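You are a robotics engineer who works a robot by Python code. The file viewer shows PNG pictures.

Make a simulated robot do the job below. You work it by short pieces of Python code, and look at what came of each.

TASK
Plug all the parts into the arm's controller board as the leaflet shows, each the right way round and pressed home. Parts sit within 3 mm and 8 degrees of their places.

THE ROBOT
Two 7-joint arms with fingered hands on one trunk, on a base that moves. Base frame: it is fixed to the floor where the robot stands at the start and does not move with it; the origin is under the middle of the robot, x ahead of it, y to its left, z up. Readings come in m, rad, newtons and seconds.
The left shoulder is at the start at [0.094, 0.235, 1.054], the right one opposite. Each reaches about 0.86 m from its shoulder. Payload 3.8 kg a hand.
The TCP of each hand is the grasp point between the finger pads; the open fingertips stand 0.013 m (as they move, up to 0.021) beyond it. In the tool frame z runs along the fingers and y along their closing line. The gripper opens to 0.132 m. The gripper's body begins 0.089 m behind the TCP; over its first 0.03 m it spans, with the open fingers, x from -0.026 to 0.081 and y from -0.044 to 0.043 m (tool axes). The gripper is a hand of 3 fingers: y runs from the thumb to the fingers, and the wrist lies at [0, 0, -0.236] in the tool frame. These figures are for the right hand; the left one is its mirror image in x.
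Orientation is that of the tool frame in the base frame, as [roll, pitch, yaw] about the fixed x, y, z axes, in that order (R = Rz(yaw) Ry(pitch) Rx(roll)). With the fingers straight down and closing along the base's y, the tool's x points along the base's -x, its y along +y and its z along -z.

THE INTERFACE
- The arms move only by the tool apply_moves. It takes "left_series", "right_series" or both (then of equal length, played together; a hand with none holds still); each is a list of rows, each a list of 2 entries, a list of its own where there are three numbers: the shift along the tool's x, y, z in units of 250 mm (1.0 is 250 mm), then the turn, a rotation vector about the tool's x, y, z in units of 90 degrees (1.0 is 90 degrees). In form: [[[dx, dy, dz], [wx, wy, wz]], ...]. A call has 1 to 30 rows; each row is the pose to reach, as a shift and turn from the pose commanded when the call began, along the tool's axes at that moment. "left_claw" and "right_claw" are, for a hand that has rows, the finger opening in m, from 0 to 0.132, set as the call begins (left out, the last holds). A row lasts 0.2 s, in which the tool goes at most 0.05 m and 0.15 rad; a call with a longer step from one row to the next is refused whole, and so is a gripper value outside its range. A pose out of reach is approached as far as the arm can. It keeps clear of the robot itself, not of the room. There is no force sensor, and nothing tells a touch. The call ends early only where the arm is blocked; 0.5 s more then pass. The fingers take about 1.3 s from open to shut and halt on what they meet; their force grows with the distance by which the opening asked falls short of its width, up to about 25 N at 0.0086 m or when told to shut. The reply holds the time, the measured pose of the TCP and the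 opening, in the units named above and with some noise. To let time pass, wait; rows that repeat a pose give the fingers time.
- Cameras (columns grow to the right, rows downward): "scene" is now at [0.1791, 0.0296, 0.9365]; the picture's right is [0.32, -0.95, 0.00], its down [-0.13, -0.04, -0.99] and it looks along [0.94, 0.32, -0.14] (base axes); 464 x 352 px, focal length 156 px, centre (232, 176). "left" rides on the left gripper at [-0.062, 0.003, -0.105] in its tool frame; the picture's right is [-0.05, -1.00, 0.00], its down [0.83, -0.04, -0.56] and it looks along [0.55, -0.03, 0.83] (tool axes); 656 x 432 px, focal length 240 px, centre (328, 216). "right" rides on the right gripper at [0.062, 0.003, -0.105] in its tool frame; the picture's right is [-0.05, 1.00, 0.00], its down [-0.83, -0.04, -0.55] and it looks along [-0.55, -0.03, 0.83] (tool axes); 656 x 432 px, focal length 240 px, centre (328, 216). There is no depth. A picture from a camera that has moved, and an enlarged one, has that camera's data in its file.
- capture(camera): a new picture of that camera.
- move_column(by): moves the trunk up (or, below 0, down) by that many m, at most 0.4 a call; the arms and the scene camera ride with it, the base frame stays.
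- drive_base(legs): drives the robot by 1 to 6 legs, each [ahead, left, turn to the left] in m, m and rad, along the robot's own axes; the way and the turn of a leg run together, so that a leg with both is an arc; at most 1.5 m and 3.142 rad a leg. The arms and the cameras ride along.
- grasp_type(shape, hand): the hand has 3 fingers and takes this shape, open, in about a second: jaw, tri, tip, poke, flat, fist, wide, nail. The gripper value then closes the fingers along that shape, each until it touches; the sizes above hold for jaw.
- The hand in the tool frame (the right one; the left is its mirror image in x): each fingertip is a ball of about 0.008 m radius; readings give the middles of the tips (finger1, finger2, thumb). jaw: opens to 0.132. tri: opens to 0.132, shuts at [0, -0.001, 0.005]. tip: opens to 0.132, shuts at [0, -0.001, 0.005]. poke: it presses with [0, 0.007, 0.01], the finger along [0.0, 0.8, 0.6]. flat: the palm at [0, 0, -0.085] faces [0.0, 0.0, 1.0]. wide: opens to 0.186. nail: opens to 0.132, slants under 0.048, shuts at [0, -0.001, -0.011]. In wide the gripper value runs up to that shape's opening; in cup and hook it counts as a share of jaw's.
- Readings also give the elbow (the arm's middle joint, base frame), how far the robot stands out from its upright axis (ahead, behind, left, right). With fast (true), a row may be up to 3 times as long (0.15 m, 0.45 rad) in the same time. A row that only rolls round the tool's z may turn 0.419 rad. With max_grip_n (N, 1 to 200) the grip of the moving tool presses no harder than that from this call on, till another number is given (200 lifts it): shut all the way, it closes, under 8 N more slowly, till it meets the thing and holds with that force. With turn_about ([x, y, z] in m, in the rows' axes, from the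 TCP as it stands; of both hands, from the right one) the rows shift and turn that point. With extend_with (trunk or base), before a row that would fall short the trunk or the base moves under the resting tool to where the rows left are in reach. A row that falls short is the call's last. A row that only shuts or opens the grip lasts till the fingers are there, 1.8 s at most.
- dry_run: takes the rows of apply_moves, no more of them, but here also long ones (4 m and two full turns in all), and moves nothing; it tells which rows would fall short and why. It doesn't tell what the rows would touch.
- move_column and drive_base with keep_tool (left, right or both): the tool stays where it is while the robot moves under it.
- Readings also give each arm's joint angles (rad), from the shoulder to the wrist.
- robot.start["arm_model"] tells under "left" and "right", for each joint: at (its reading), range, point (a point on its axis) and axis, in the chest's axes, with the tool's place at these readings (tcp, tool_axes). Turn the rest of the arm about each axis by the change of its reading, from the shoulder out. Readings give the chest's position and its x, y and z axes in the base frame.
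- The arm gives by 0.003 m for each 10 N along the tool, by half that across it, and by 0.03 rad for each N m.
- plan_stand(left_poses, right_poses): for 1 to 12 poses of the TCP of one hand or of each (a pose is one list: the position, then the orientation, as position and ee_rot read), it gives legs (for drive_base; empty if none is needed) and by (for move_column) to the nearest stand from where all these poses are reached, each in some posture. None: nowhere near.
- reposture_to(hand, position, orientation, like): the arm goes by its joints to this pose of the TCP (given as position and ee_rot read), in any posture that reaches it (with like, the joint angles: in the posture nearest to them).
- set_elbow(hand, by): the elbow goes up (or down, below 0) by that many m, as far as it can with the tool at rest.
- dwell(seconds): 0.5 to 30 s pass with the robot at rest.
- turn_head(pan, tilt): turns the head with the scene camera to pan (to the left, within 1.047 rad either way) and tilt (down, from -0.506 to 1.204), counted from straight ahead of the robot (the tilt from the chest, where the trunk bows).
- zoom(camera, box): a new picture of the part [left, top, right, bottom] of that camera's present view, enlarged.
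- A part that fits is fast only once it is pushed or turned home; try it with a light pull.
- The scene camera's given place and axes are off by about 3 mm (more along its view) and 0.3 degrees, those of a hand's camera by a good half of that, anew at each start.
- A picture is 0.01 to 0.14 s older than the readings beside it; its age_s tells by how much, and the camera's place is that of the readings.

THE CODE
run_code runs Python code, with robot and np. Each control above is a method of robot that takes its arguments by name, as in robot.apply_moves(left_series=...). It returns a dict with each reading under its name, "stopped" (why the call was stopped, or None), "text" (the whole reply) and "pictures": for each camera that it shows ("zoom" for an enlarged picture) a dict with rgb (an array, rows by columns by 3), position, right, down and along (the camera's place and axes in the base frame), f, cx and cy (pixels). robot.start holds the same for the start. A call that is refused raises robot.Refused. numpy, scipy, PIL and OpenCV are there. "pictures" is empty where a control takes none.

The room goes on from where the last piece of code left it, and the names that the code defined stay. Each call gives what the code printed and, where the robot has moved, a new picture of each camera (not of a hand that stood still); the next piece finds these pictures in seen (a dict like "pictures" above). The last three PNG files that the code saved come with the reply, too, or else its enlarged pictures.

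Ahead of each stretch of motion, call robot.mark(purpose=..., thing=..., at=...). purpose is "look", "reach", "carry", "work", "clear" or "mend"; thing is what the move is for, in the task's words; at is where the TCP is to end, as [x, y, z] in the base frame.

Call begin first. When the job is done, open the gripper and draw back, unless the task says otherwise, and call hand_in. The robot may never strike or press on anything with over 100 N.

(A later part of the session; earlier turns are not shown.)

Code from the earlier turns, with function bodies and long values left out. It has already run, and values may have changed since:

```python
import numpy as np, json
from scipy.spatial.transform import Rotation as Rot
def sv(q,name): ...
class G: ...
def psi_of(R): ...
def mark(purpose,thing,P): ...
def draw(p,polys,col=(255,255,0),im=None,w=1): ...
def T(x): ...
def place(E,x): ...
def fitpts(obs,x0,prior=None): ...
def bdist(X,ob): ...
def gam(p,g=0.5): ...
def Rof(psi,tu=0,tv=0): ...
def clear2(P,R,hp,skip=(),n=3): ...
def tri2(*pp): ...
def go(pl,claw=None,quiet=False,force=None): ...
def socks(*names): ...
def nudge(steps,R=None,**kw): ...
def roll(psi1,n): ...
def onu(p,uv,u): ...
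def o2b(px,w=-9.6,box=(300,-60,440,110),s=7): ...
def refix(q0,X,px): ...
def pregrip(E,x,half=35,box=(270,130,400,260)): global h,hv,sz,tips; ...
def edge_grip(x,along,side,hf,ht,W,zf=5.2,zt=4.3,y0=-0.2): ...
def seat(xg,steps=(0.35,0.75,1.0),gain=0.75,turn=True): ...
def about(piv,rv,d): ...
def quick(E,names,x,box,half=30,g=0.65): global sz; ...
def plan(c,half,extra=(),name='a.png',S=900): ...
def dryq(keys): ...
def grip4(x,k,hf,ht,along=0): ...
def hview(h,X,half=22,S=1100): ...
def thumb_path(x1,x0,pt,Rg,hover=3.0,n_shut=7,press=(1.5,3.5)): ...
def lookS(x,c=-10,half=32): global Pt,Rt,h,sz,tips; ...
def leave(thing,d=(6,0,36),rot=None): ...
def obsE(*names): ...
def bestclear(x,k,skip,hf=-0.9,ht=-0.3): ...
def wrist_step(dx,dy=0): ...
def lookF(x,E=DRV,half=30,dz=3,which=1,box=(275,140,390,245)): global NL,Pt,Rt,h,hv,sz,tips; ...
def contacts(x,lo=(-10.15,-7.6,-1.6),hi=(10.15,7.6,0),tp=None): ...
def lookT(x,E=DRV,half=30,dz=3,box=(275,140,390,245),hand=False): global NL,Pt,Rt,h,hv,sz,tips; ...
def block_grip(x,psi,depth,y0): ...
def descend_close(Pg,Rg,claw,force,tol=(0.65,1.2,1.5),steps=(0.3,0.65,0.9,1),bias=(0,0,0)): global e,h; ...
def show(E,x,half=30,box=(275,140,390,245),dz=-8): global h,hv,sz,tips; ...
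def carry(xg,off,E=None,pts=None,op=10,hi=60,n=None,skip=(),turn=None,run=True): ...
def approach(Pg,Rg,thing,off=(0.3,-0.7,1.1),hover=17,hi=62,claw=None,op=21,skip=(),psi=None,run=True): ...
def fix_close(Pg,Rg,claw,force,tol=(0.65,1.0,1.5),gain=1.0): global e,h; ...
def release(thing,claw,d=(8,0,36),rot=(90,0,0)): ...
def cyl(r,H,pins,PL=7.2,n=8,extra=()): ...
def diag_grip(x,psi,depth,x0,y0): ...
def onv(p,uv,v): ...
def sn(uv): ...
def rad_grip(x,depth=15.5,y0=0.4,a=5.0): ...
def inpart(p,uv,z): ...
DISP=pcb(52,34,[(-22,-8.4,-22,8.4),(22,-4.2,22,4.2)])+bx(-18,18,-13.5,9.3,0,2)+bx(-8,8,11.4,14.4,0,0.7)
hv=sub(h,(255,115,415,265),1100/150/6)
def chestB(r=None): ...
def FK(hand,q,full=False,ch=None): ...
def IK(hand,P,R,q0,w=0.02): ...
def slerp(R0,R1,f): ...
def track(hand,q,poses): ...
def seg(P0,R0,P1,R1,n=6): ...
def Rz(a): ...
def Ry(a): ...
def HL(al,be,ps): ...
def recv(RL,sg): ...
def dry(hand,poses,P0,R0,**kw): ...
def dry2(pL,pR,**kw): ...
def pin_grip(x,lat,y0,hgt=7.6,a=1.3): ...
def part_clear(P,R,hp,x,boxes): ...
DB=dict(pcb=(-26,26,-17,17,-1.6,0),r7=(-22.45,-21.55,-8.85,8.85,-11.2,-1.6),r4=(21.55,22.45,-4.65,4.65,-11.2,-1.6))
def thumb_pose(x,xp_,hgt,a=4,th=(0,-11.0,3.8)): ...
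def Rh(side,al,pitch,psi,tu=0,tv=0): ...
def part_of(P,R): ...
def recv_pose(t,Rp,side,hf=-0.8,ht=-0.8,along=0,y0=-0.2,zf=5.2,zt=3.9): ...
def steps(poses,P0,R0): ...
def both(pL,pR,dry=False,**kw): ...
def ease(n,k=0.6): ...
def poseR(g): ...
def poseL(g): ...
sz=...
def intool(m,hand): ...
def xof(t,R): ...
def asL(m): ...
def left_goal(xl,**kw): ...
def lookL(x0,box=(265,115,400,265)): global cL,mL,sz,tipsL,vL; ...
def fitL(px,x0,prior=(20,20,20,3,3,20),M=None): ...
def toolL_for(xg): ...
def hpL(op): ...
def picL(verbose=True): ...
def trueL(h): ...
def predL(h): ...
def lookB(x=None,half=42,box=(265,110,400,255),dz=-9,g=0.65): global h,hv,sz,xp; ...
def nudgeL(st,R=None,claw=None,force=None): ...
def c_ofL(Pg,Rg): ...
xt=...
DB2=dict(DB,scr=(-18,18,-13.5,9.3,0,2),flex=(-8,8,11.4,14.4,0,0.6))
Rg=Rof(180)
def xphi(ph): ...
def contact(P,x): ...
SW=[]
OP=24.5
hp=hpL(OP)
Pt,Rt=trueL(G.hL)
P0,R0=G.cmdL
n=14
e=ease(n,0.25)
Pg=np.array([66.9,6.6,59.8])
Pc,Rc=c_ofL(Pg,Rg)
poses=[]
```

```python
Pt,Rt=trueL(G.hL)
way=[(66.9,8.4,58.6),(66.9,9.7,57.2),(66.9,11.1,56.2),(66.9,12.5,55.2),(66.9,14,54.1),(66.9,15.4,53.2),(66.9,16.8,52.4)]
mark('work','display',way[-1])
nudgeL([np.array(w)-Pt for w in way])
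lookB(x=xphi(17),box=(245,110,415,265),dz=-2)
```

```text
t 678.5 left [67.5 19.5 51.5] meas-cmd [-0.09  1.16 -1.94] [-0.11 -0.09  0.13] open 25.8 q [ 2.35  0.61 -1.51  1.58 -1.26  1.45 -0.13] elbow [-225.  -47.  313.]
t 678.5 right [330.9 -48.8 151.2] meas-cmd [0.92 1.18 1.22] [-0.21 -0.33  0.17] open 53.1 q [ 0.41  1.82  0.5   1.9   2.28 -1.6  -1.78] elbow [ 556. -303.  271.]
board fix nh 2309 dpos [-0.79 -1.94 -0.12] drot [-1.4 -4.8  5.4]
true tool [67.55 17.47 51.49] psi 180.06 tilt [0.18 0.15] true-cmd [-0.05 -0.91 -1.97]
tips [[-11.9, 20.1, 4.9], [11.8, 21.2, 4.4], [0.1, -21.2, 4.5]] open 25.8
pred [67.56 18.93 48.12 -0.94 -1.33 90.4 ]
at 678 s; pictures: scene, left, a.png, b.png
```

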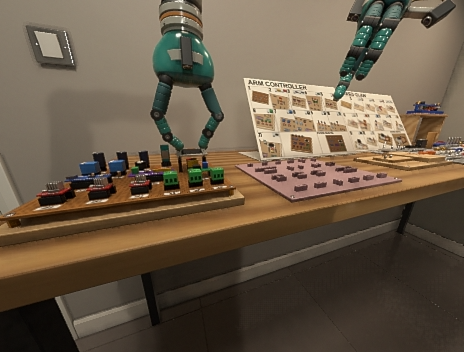

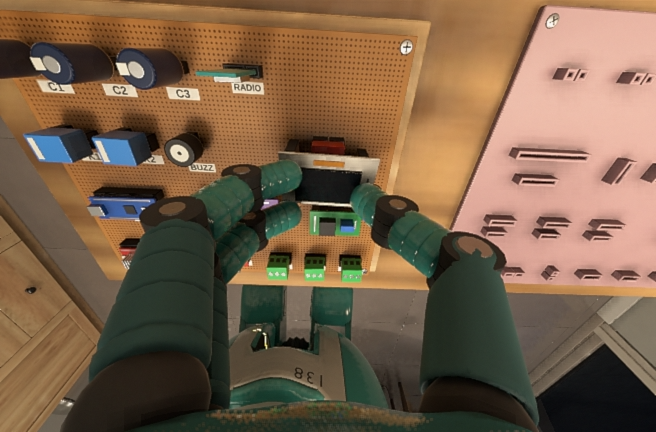

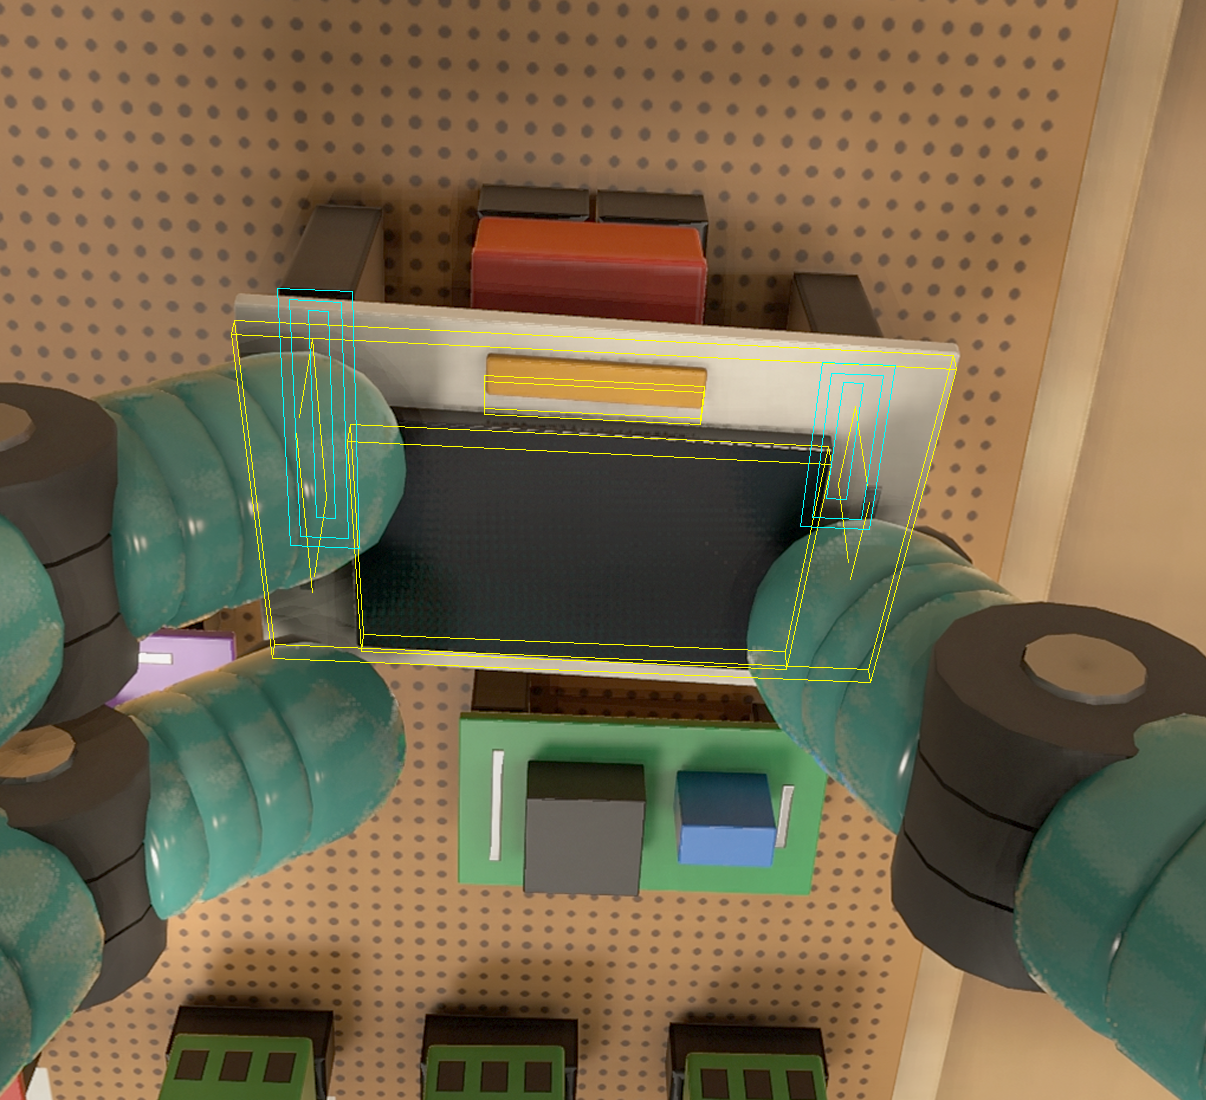

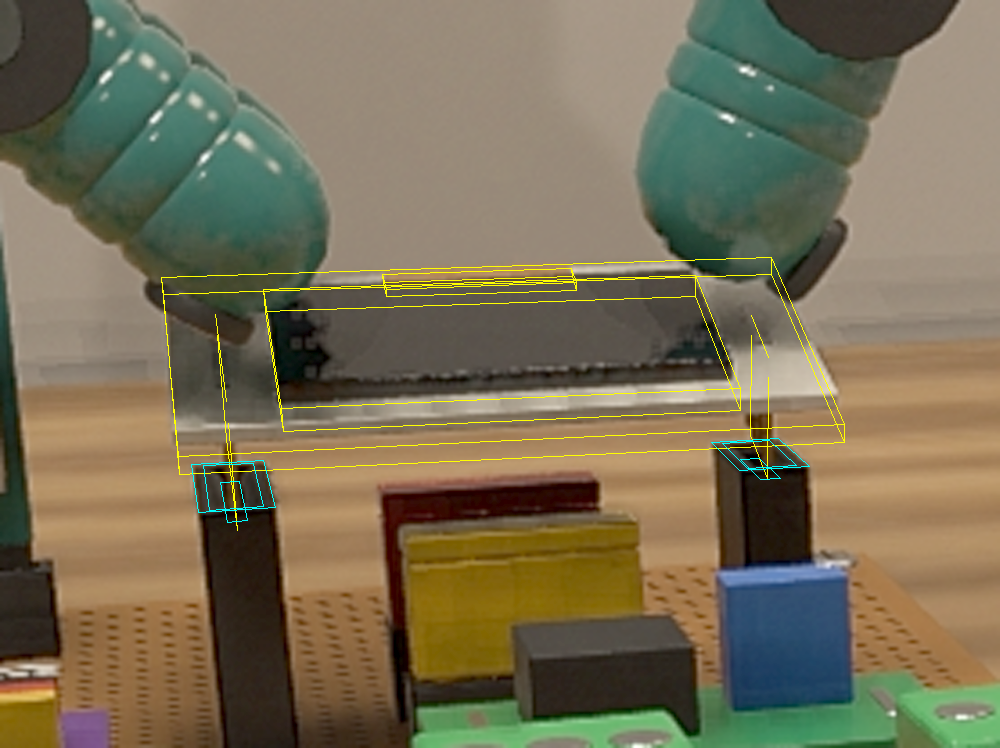

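```python
x2,res=fitpts([(hv,[[-26,17,0],[26,17,0],[18,9.3,2],[-8,14.4,0.6]],[(235,306),(959,356),(832,448),(487,357)]),(sz,[[-26,-17,0],[26,-17,0],[-18,-13.5,2],[18,-13.5,2]],[(176,431),(837,391),(280,381),(732,360)])],xphi(10))
print(x2.round(2),res.round(2))
t,R=T(x2)
for p in [(-22,8.85,-11.2),(-22,-8.85,-11.2),(22,4.65,-11.2),(22,-4.65,-11.2),(-22,0,-11.2),(22,0,-11.2)]: print(p,(t+R@np.array(p)).round(2))
draw(hv,socks('sdispL','sdispR'),col=(0,255,255),im=draw(gam(hv,0.65),place(DISP,x2))).save('a.png')
draw(sz,socks('sdispL','sdispR'),col=(0,255,255),im=draw(gam(sz,0.65),place(DISP,x2))).save('b.png')
gam(sz,0.6).save('c.png')
print([s.round(2).tolist() for s in map(np.array,socks('sdispL','sdispR'))])
```

```text
[68.01 20.21 35.03 11.78 -0.34 -0.94] [-0.12 -0.07  0.08 -0.24  0.16  0.2  -0.07  0.07 -0.24 -0.1   0.28  0.03 -0.3   0.23  0.26 -0.09]
(-22, 8.85, -11.2) [46.25 31.52 25.74]
(-22, -8.85, -11.2) [45.99 14.19 22.13]
(22, 4.65, -11.2) [90.18 26.69 25.15]
(22, -4.65, -11.2) [90.04 17.58 23.25]
(-22, 0, -11.2) [46.12 22.86 23.94]
(22, 0, -11.2) [90.11 22.13 24.2 ]
Traceback (most recent call last):
  File "code477", line 7, in <module>
    gam(sz,0.6).save('c.png')
    ^^^^^^^^^^^^^^^^
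AttributeError: 'dict' object has no attribute 'save'
at 678 s; pictures: a.png, b.png
```

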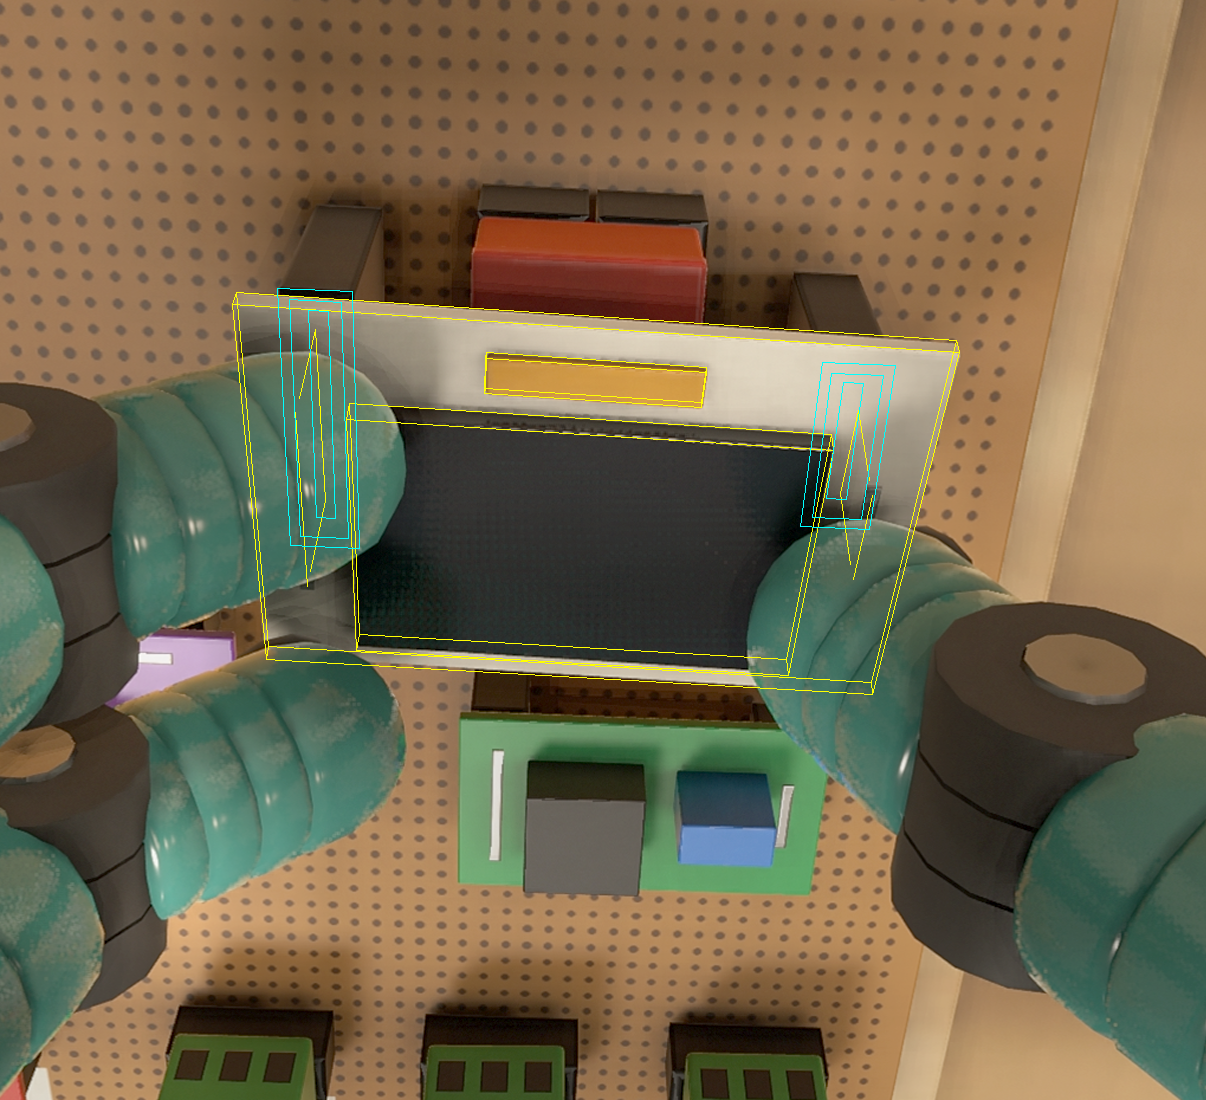

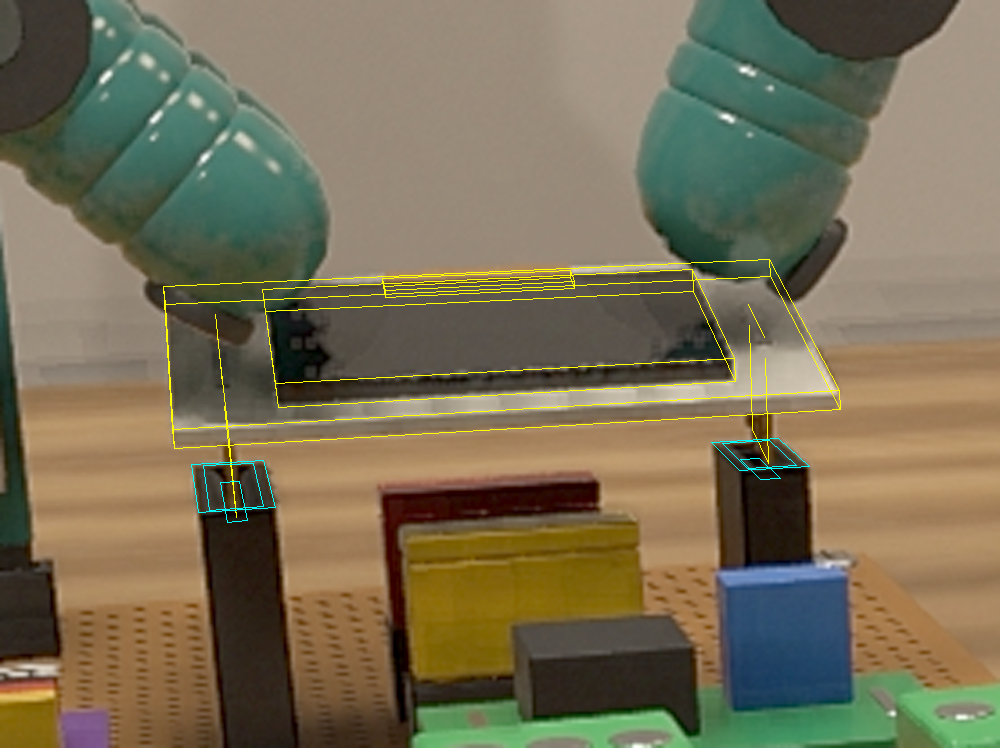

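```python
Pt,Rt=trueL(G.hL)
way=[(67.0,19.0,51.2),(66.6,20.4,50.7),(66.4,21.4,50.1),(66.4,21.9,49.5)]
mark('work','display',way[-1])
nudgeL([np.array(w)-Pt for w in way])
lookB(x=xphi(0),box=(245,110,415,265),dz=-2)
```

```text
t 679.4 left [66.9 22.7 49.8] meas-cmd [ 0.41 -0.13 -1.65] [-0.11 -0.09  0.02] open 25.8 q [ 2.35  0.61 -1.51  1.57 -1.26  1.45 -0.14] elbow [-223.  -47.  312.]
t 679.4 right [330.9 -48.8 151.2] meas-cmd [0.92 1.18 1.22] [-0.21 -0.33  0.17] open 53.1 q [ 0.41  1.82  0.5   1.9   2.28 -1.6  -1.78] elbow [ 556. -303.  271.]
board fix nh 2265 dpos [-1.07 -1.08  0.32] drot [-1.2 -4.9  3.8]
true tool [66.53 21.49 50.22] psi 180.08 tilt [0.19 0.16] true-cmd [ 0.09 -1.32 -1.24]
tips [[-11.9, 20.1, 4.9], [11.8, 21.2, 4.4], [0.1, -21.2, 4.5]] open 25.8
pred [66.55 22.95 46.86 -0.95 -1.34 90.42]
at 679 s; pictures: scene, left, a.png, b.png
```

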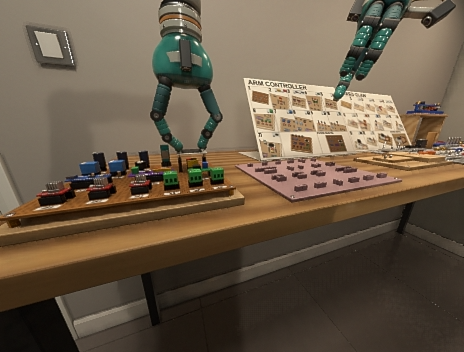

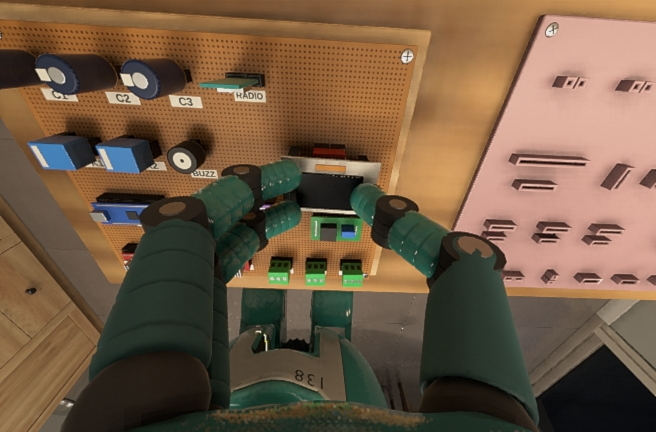

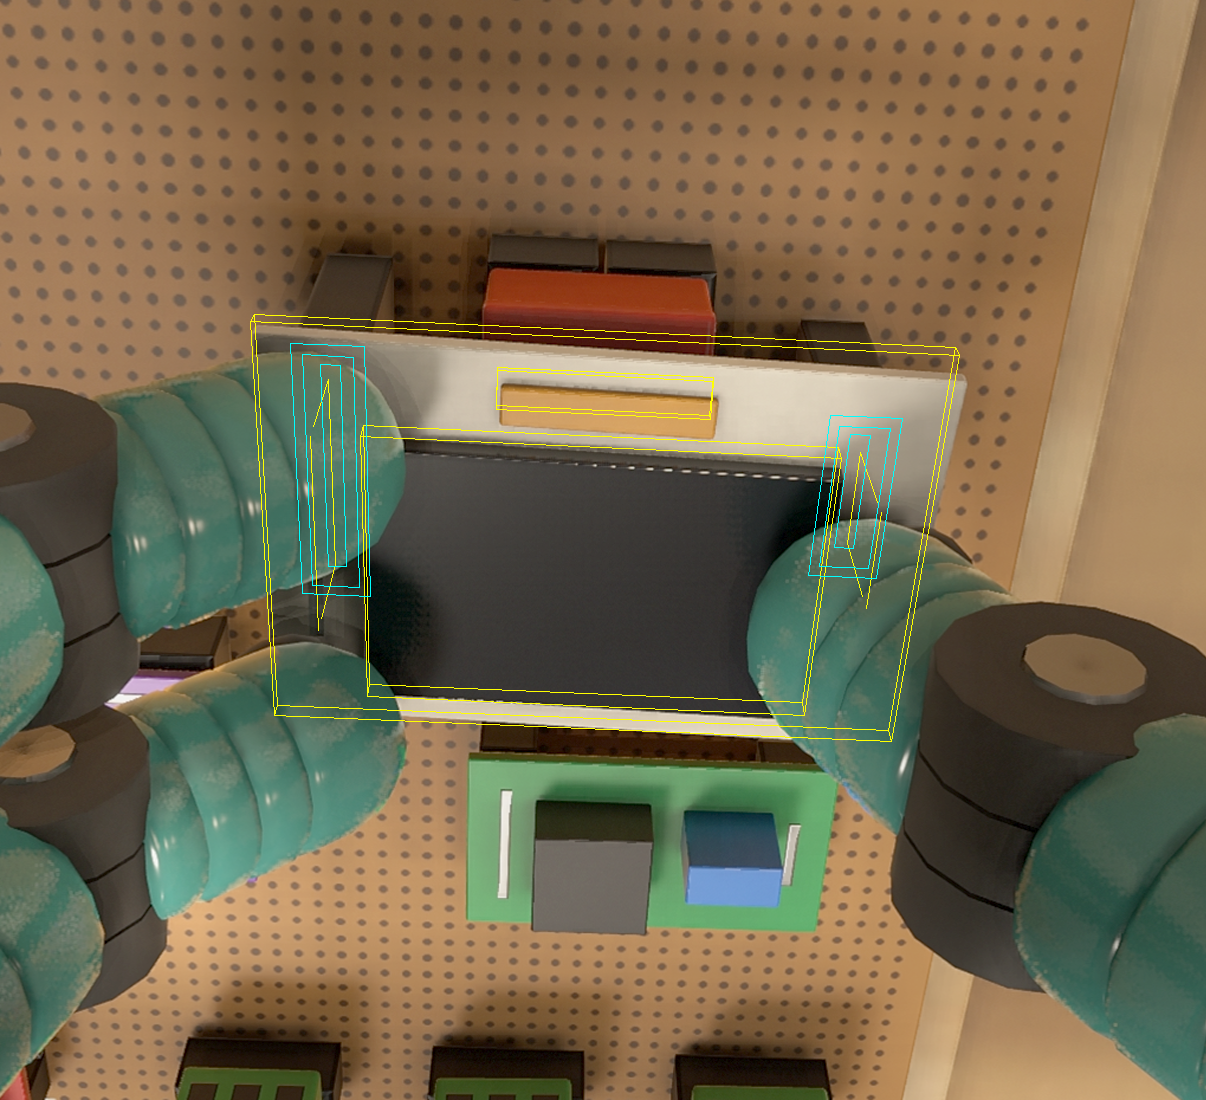

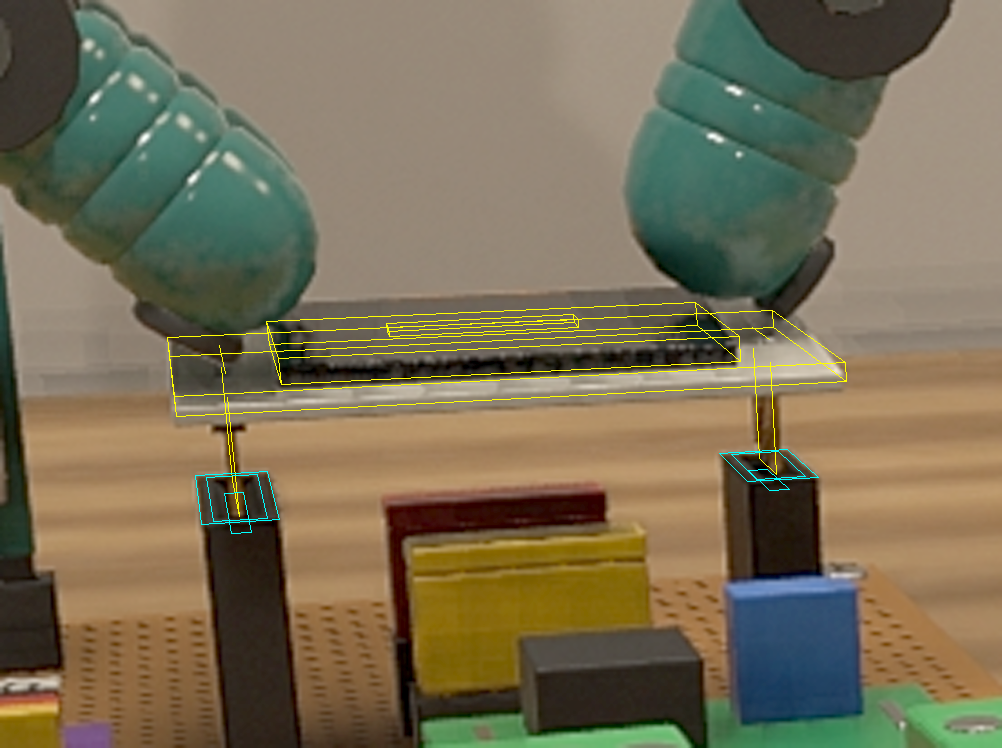

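```python
x3,res=fitpts([(hv,[[-26,17,0],[26,17,0],[18,9.3,2],[-8,14.4,0.6],[8,14.4,0.6]],[(254,334),(966,389),(843,482),(502,388),(717,402)]),(sz,[[-26,-17,0],[26,-17,0],[18,9.3,2]],[(176,407),(845,367),(697,286)])],xphi(4))
print(x3.round(2),res.round(2))
t,R=T(x3)
for p in [(-22,8.85,-11.2),(-22,-8.85,-11.2),(22,4.65,-11.2),(22,-4.65,-11.2),(-22,0,-11.2),(22,0,-11.2)]: print(p,(t+R@np.array(p)).round(2))
draw(hv,socks('sdispL','sdispR'),col=(0,255,255),im=draw(gam(hv,0.65),place(DISP,x3))).save('a.png')
draw(sz,socks('sdispL','sdispR'),col=(0,255,255),im=draw(gam(sz,0.65),place(DISP,x3))).save('b.png')
print([s.round(2).tolist() for s in map(np.array,socks('sdispL','sdispR'))])
```

```text
[68.02 21.4  35.29  3.91 -0.83 -1.06] [-0.08  0.01  0.07 -0.33  0.1   0.15 -0.13  0.04  0.08  0.13 -0.29  0.11  0.07 -0.08  0.21  0.03]
(-22, 8.85, -11.2) [46.35 31.4  24.4 ]
(-22, -8.85, -11.2) [46.04 13.74 23.19]
(22, 4.65, -11.2) [90.27 26.39 24.75]
(22, -4.65, -11.2) [90.11 17.12 24.12]
(-22, 0, -11.2) [46.2  22.57 23.8 ]
(22, 0, -11.2) [90.19 21.75 24.43]
[[[43.05, 10.85, 23.5], [48.95, 10.85, 23.5], [48.95, 33.55, 23.5], [43.05, 33.55, 23.5], [43.05, 10.85, 23.5]], [[43.95, 11.75, 23.5], [48.05, 11.75, 23.5], [48.05, 32.65, 23.5], [43.95, 32.65, 23.5], [43.95, 11.75, 23.5]], [[45.2, 13.0, 22.2], [46.8, 13.0, 22.2], [46.8, 31.4, 22.2], [45.2, 31.4, 22.2], [45.2, 13.0, 22.2]], [[87.0, 14.8, 23.5], [93.0, 14.8, 23.5], [93.0, 29.6, 23.5], [87.0, 29.6, 23.5], [87.0, 14.8, 23.5]], [[87.9, 15.7, 23.5], [92.1, 15.7, 23.5], [92.1, 28.7, 23.5], [87.9, 28.7, 23.5], [87.9, 15.7, 23.5]], [[89.15, 16.95, 22.2], [90.85, 16.95, 22.2], [90.85, 27.45, 22.2], [89.15, 27.45, 22.2], [89.15, 16.95, 22.2]]]
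at 679 s; pictures: a.png, b.png
```

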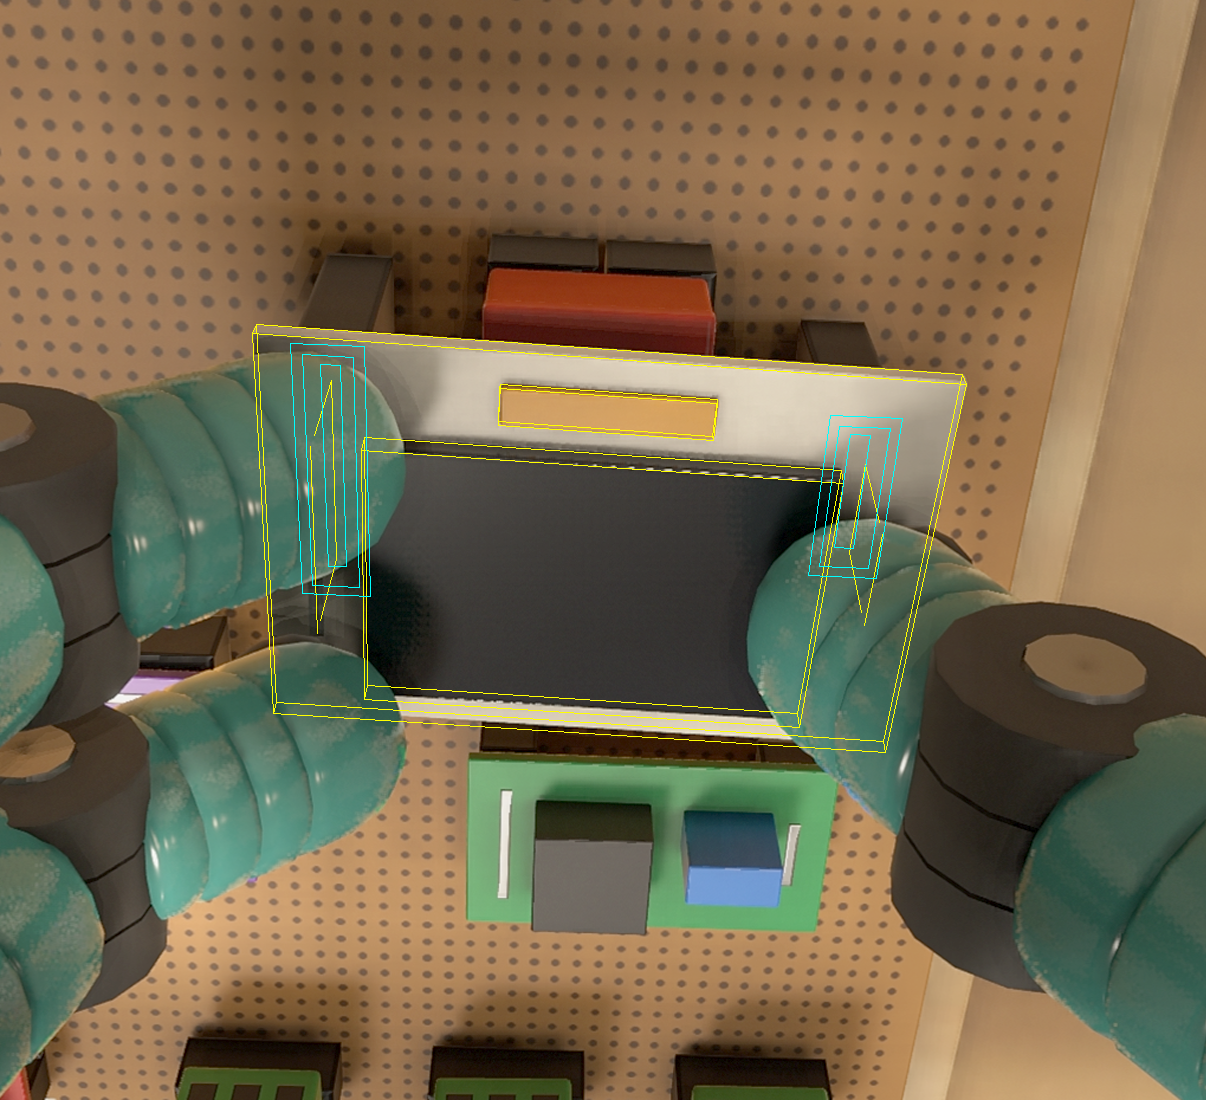

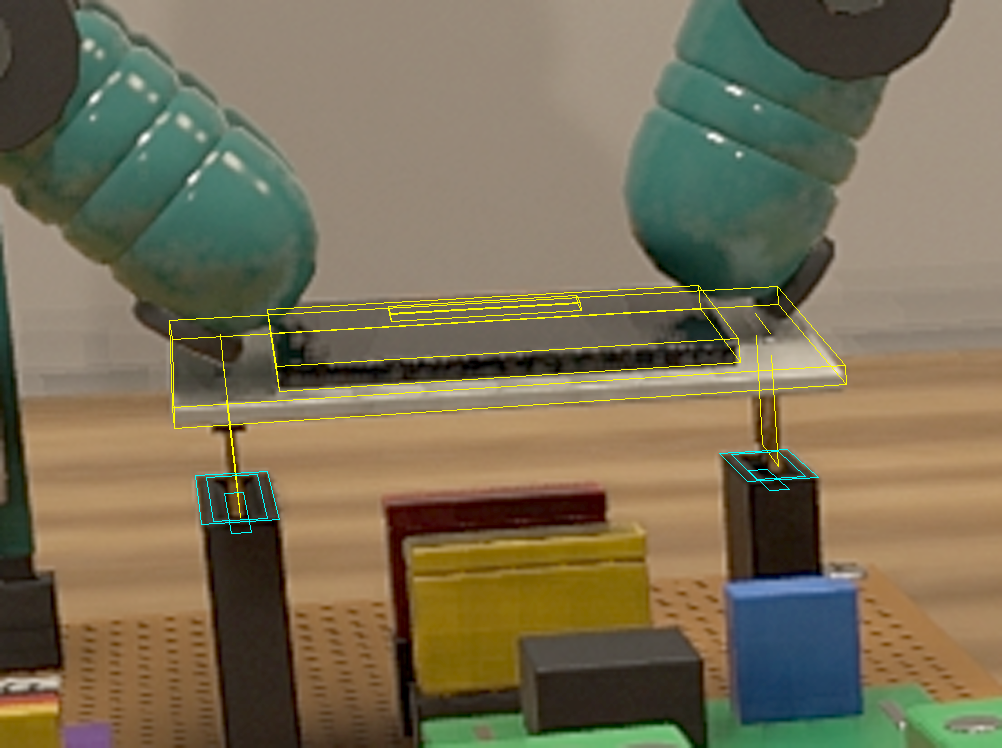

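```python
mark('work','display',(66.5,22,42))
nudgeL([(0,0.2,-1.2),(0,0.4,-2.6),(0,0.5,-4.2),(0,0.5,-6)])
lookB(x=[68,22.2,33,0,0,0],box=(245,110,415,265),dz=-2)
```

```text
t 680.7 left [66.  24.4 48.2] meas-cmd [-0.49  1.04  2.75] [-0.11 -0.32  0.02] open 24.5 q [ 2.34  0.61 -1.52  1.58 -1.27  1.45 -0.14] elbow [-221.  -48.  312.]
t 680.7 right [330.8 -49.1 151.3] meas-cmd [0.77 0.85 1.32] [-0.17 -0.26  0.14] open 53.1 q [ 0.41  1.82  0.5   1.9   2.28 -1.6  -1.78] elbow [ 556. -303.  271.]
board fix nh 2243 dpos [-0.69 -2.52 -1.04] drot [-3.2 -4.3  4.2]
true tool [65.98 21.5  47.38] psi 180.11 tilt [0.15 0.27] true-cmd [-0.47 -1.81  1.92]
tips [[-11.9, 20.1, 4.9], [12.6, 19.4, 5.4], [0.1, -21.2, 4.5]] open 24.5
pred [65.99 22.97 44.02 -0.92 -1.46 90.45]
at 681 s; pictures: scene, a.png, b.png
```

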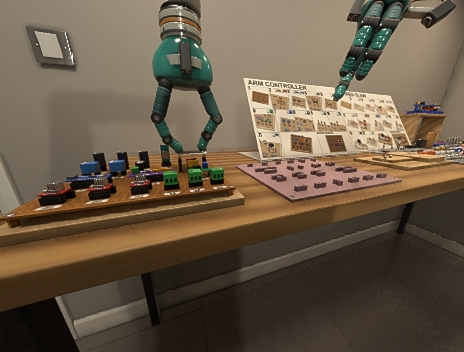

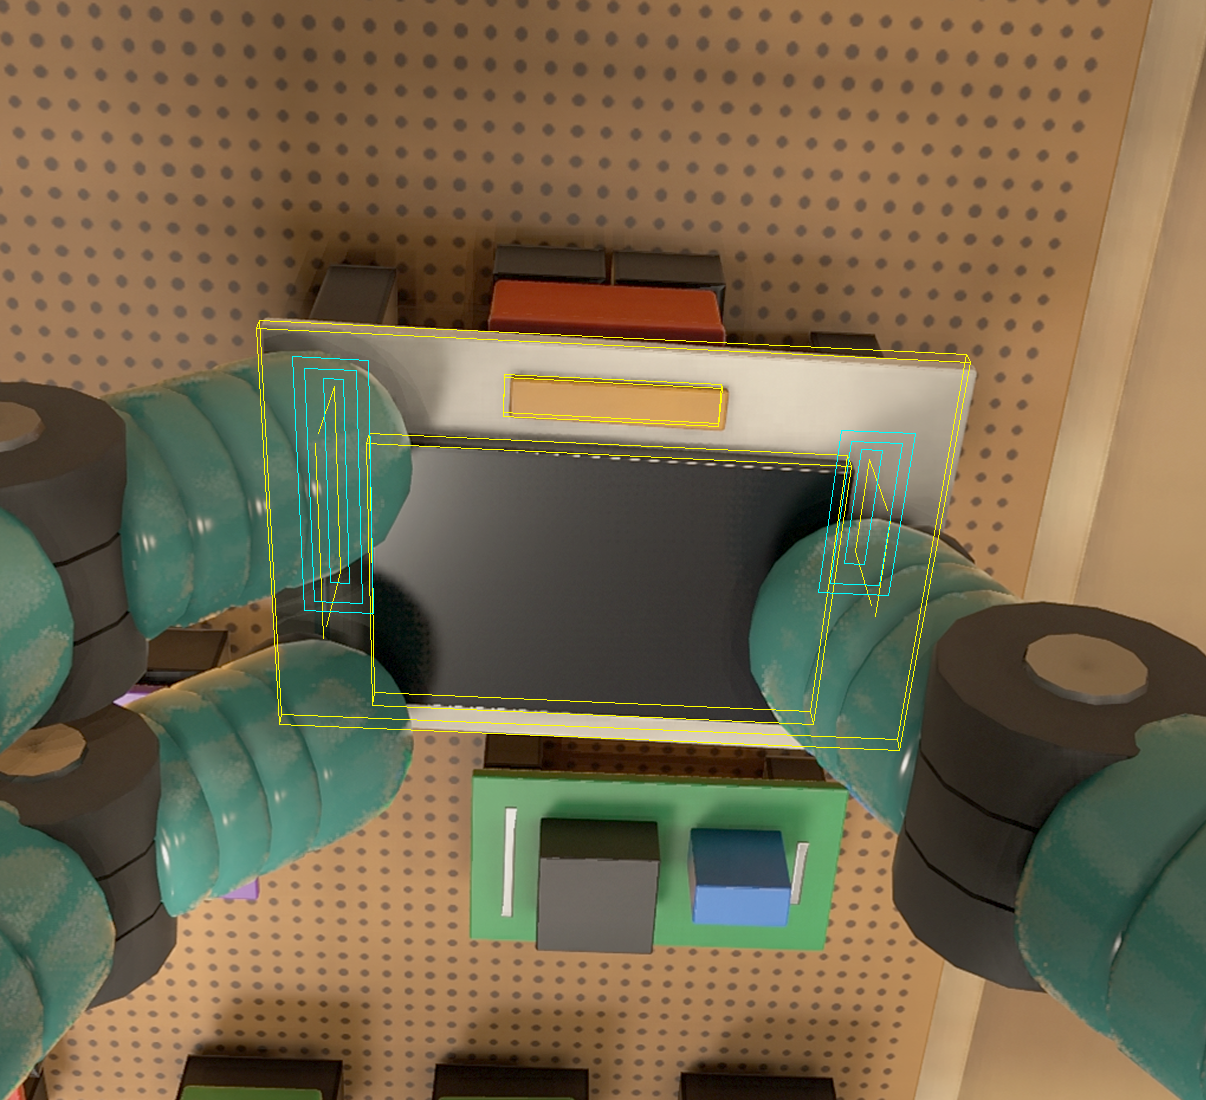

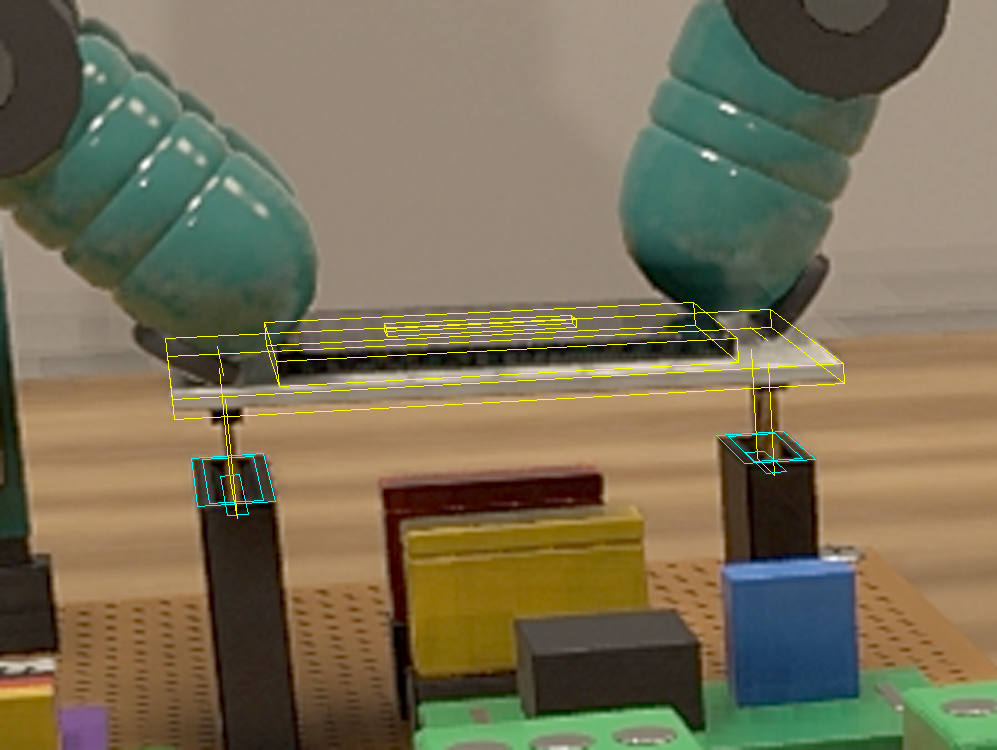

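```python
mark('work','display',(66.3,22,41))
nudgeL([(0,0.1,-2),(0,0.2,-4),(0,0.3,-6),(0,0.3,-8),(0,0.3,-10),(0,0.3,-11.5),(0,0.3,-11.5)])
lookB(x=[68,22.2,27.6,0,0,0],box=(245,110,415,265),dz=-2)
```

```text
t 682.2 left [66.2 23.4 40.7] meas-cmd [-0.22 -0.23  6.75] [-0.05 -0.49 -0.09] open 24.8 q [ 2.33  0.61 -1.52  1.58 -1.28  1.44 -0.13] elbow [-224.  -44.  306.]
t 682.2 right [330.5 -50.8 151.2] meas-cmd [ 0.45 -0.83  1.22] [-0.17 -0.26  0.14] open 53.1 q [ 0.41  1.82  0.5   1.9   2.28 -1.6  -1.78] elbow [ 556. -303.  271.]
board fix nh 2232 dpos [-0.51 -1.62 -0.11] drot [-2.7 -5.5  2.6]
true tool [66.46 21.49 40.79] psi 180.13 tilt [0.28 0.47] true-cmd [ 0.02 -2.13  6.82]
tips [[-11.9, 20.1, 4.9], [12.6, 19.4, 5.4], [-0.7, -21.3, 4.3]] open 24.8
pred [66.48 22.96 37.43 -1.04 -1.66 90.47]
at 682 s; pictures: scene, left, a.png, b.png
```

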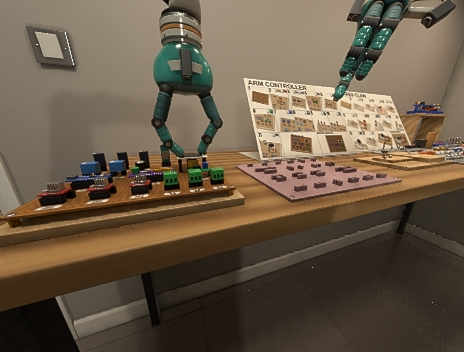

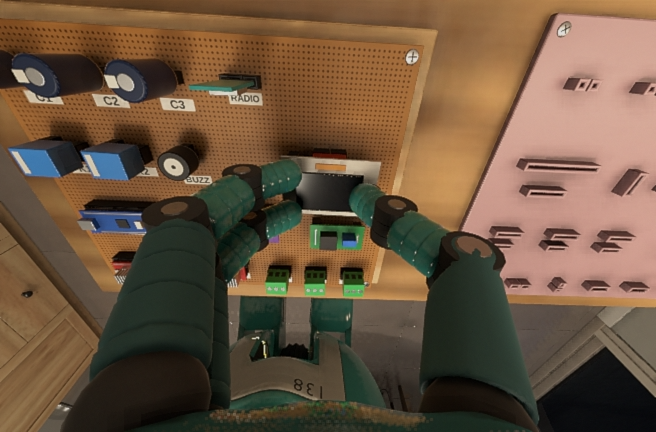

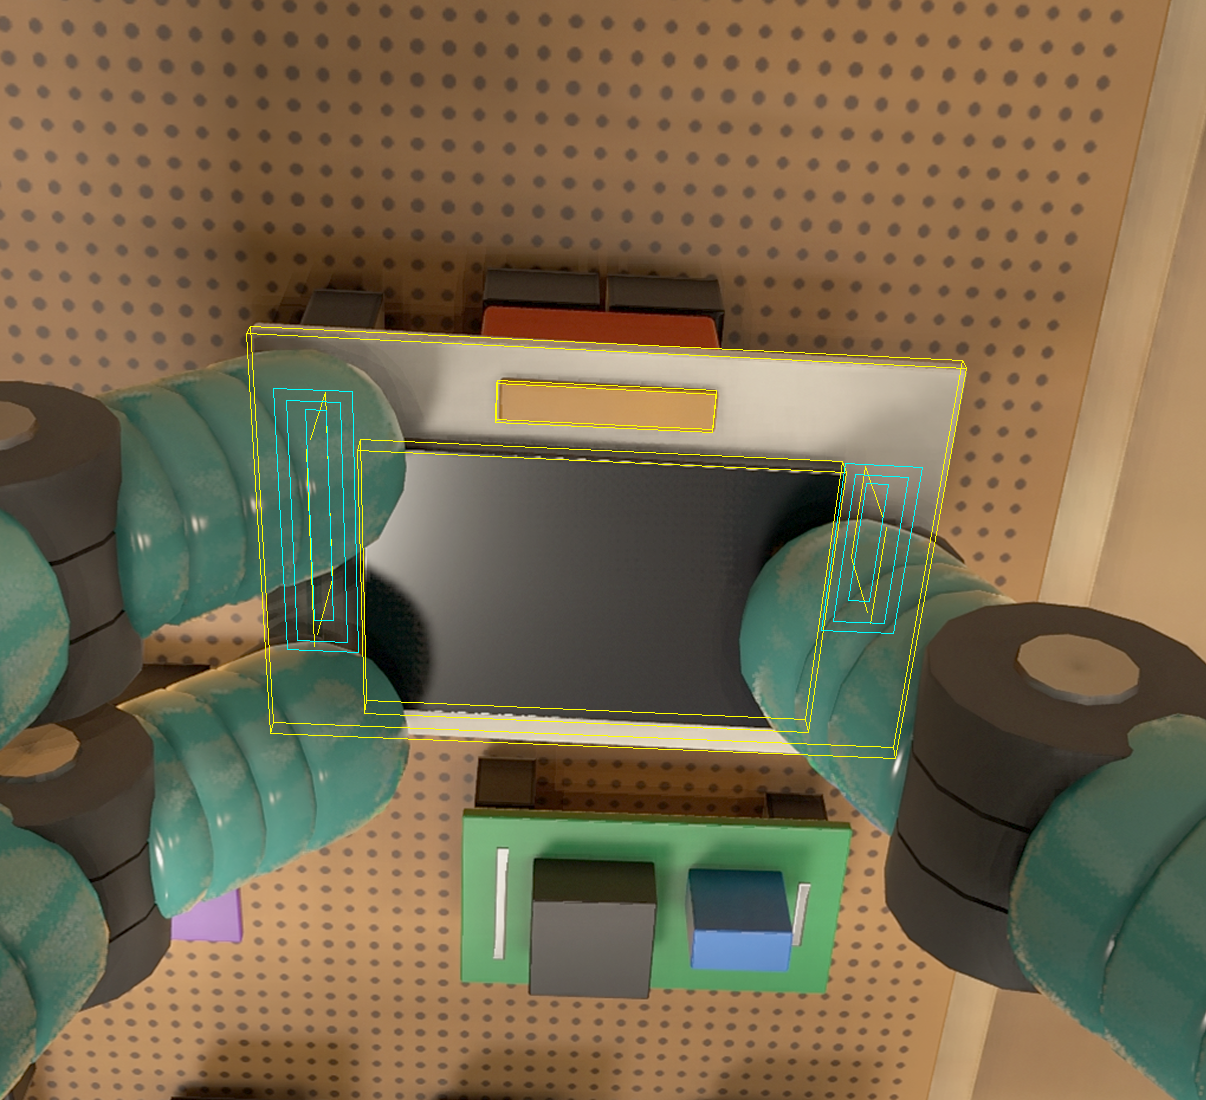

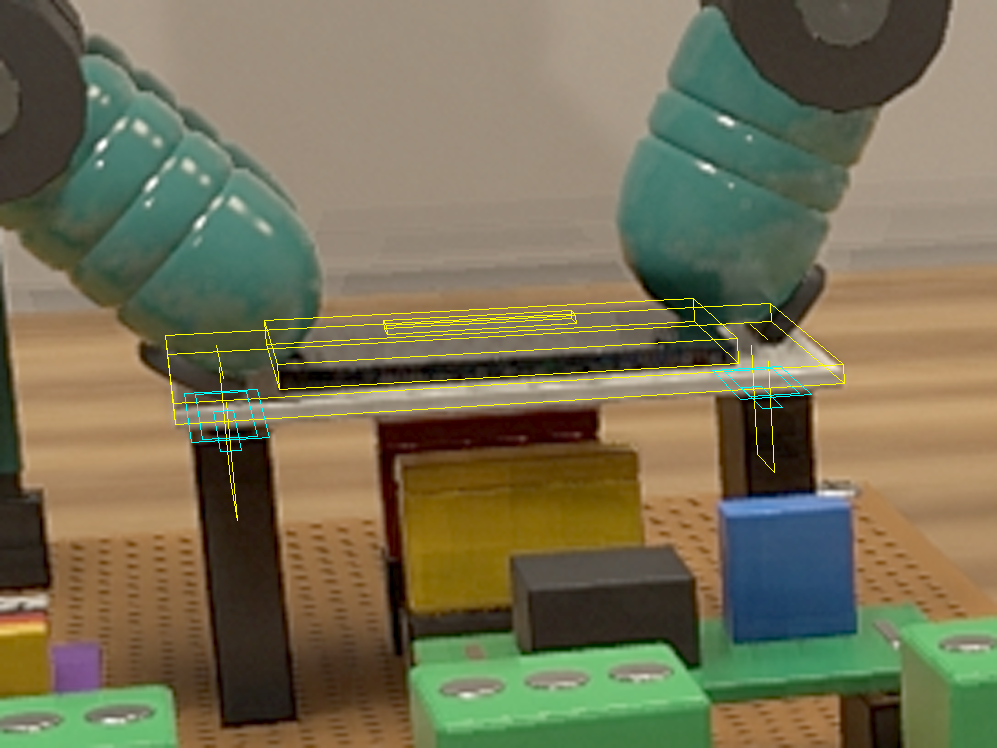

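```python
mark('clear','display',(66.3,22,58))
nudgeL([(0,0,3),(0,0,7),(0,0,11),(0,0,17),(0,0,25)])
lookB(x=[68,22.2,27.6,0,0,0],box=(255,120,405,255),dz=-2)
sv(sz,'c.png') if False else None
```

```text
t 683.6 left [65.8 22.3 58.1] meas-cmd [-0.64 -1.32 -0.85] [-0.11 -0.2   0.08] open 23.3 q [ 2.35  0.62 -1.5   1.57 -1.25  1.47 -0.14] elbow [-226.  -47.  315.]
t 683.6 right [330.8 -49.1 150.1] meas-cmd [0.75 0.95 0.12] [-0.17 -0.26  0.14] open 53.1 q [ 0.41  1.82  0.5   1.9   2.28 -1.6  -1.78] elbow [ 556. -303.  271.]
board fix nh 2311 dpos [-0.68 -0.98 -0.75] drot [-2.2 -4.7  4.4]
true tool [65.89 21.09 57.52] psi 180.06 tilt [0.18 0.22] true-cmd [-0.55 -2.53 -1.45]
tips [[-11.9, 20.1, 4.9], [11.8, 20.0, 6.4], [-0.3, -21.8, 3.9]] open 23.3
pred [65.91 22.55 54.15 -0.94 -1.4  90.4 ]
at 684 s; pictures: scene, left, a.png, b.png
```

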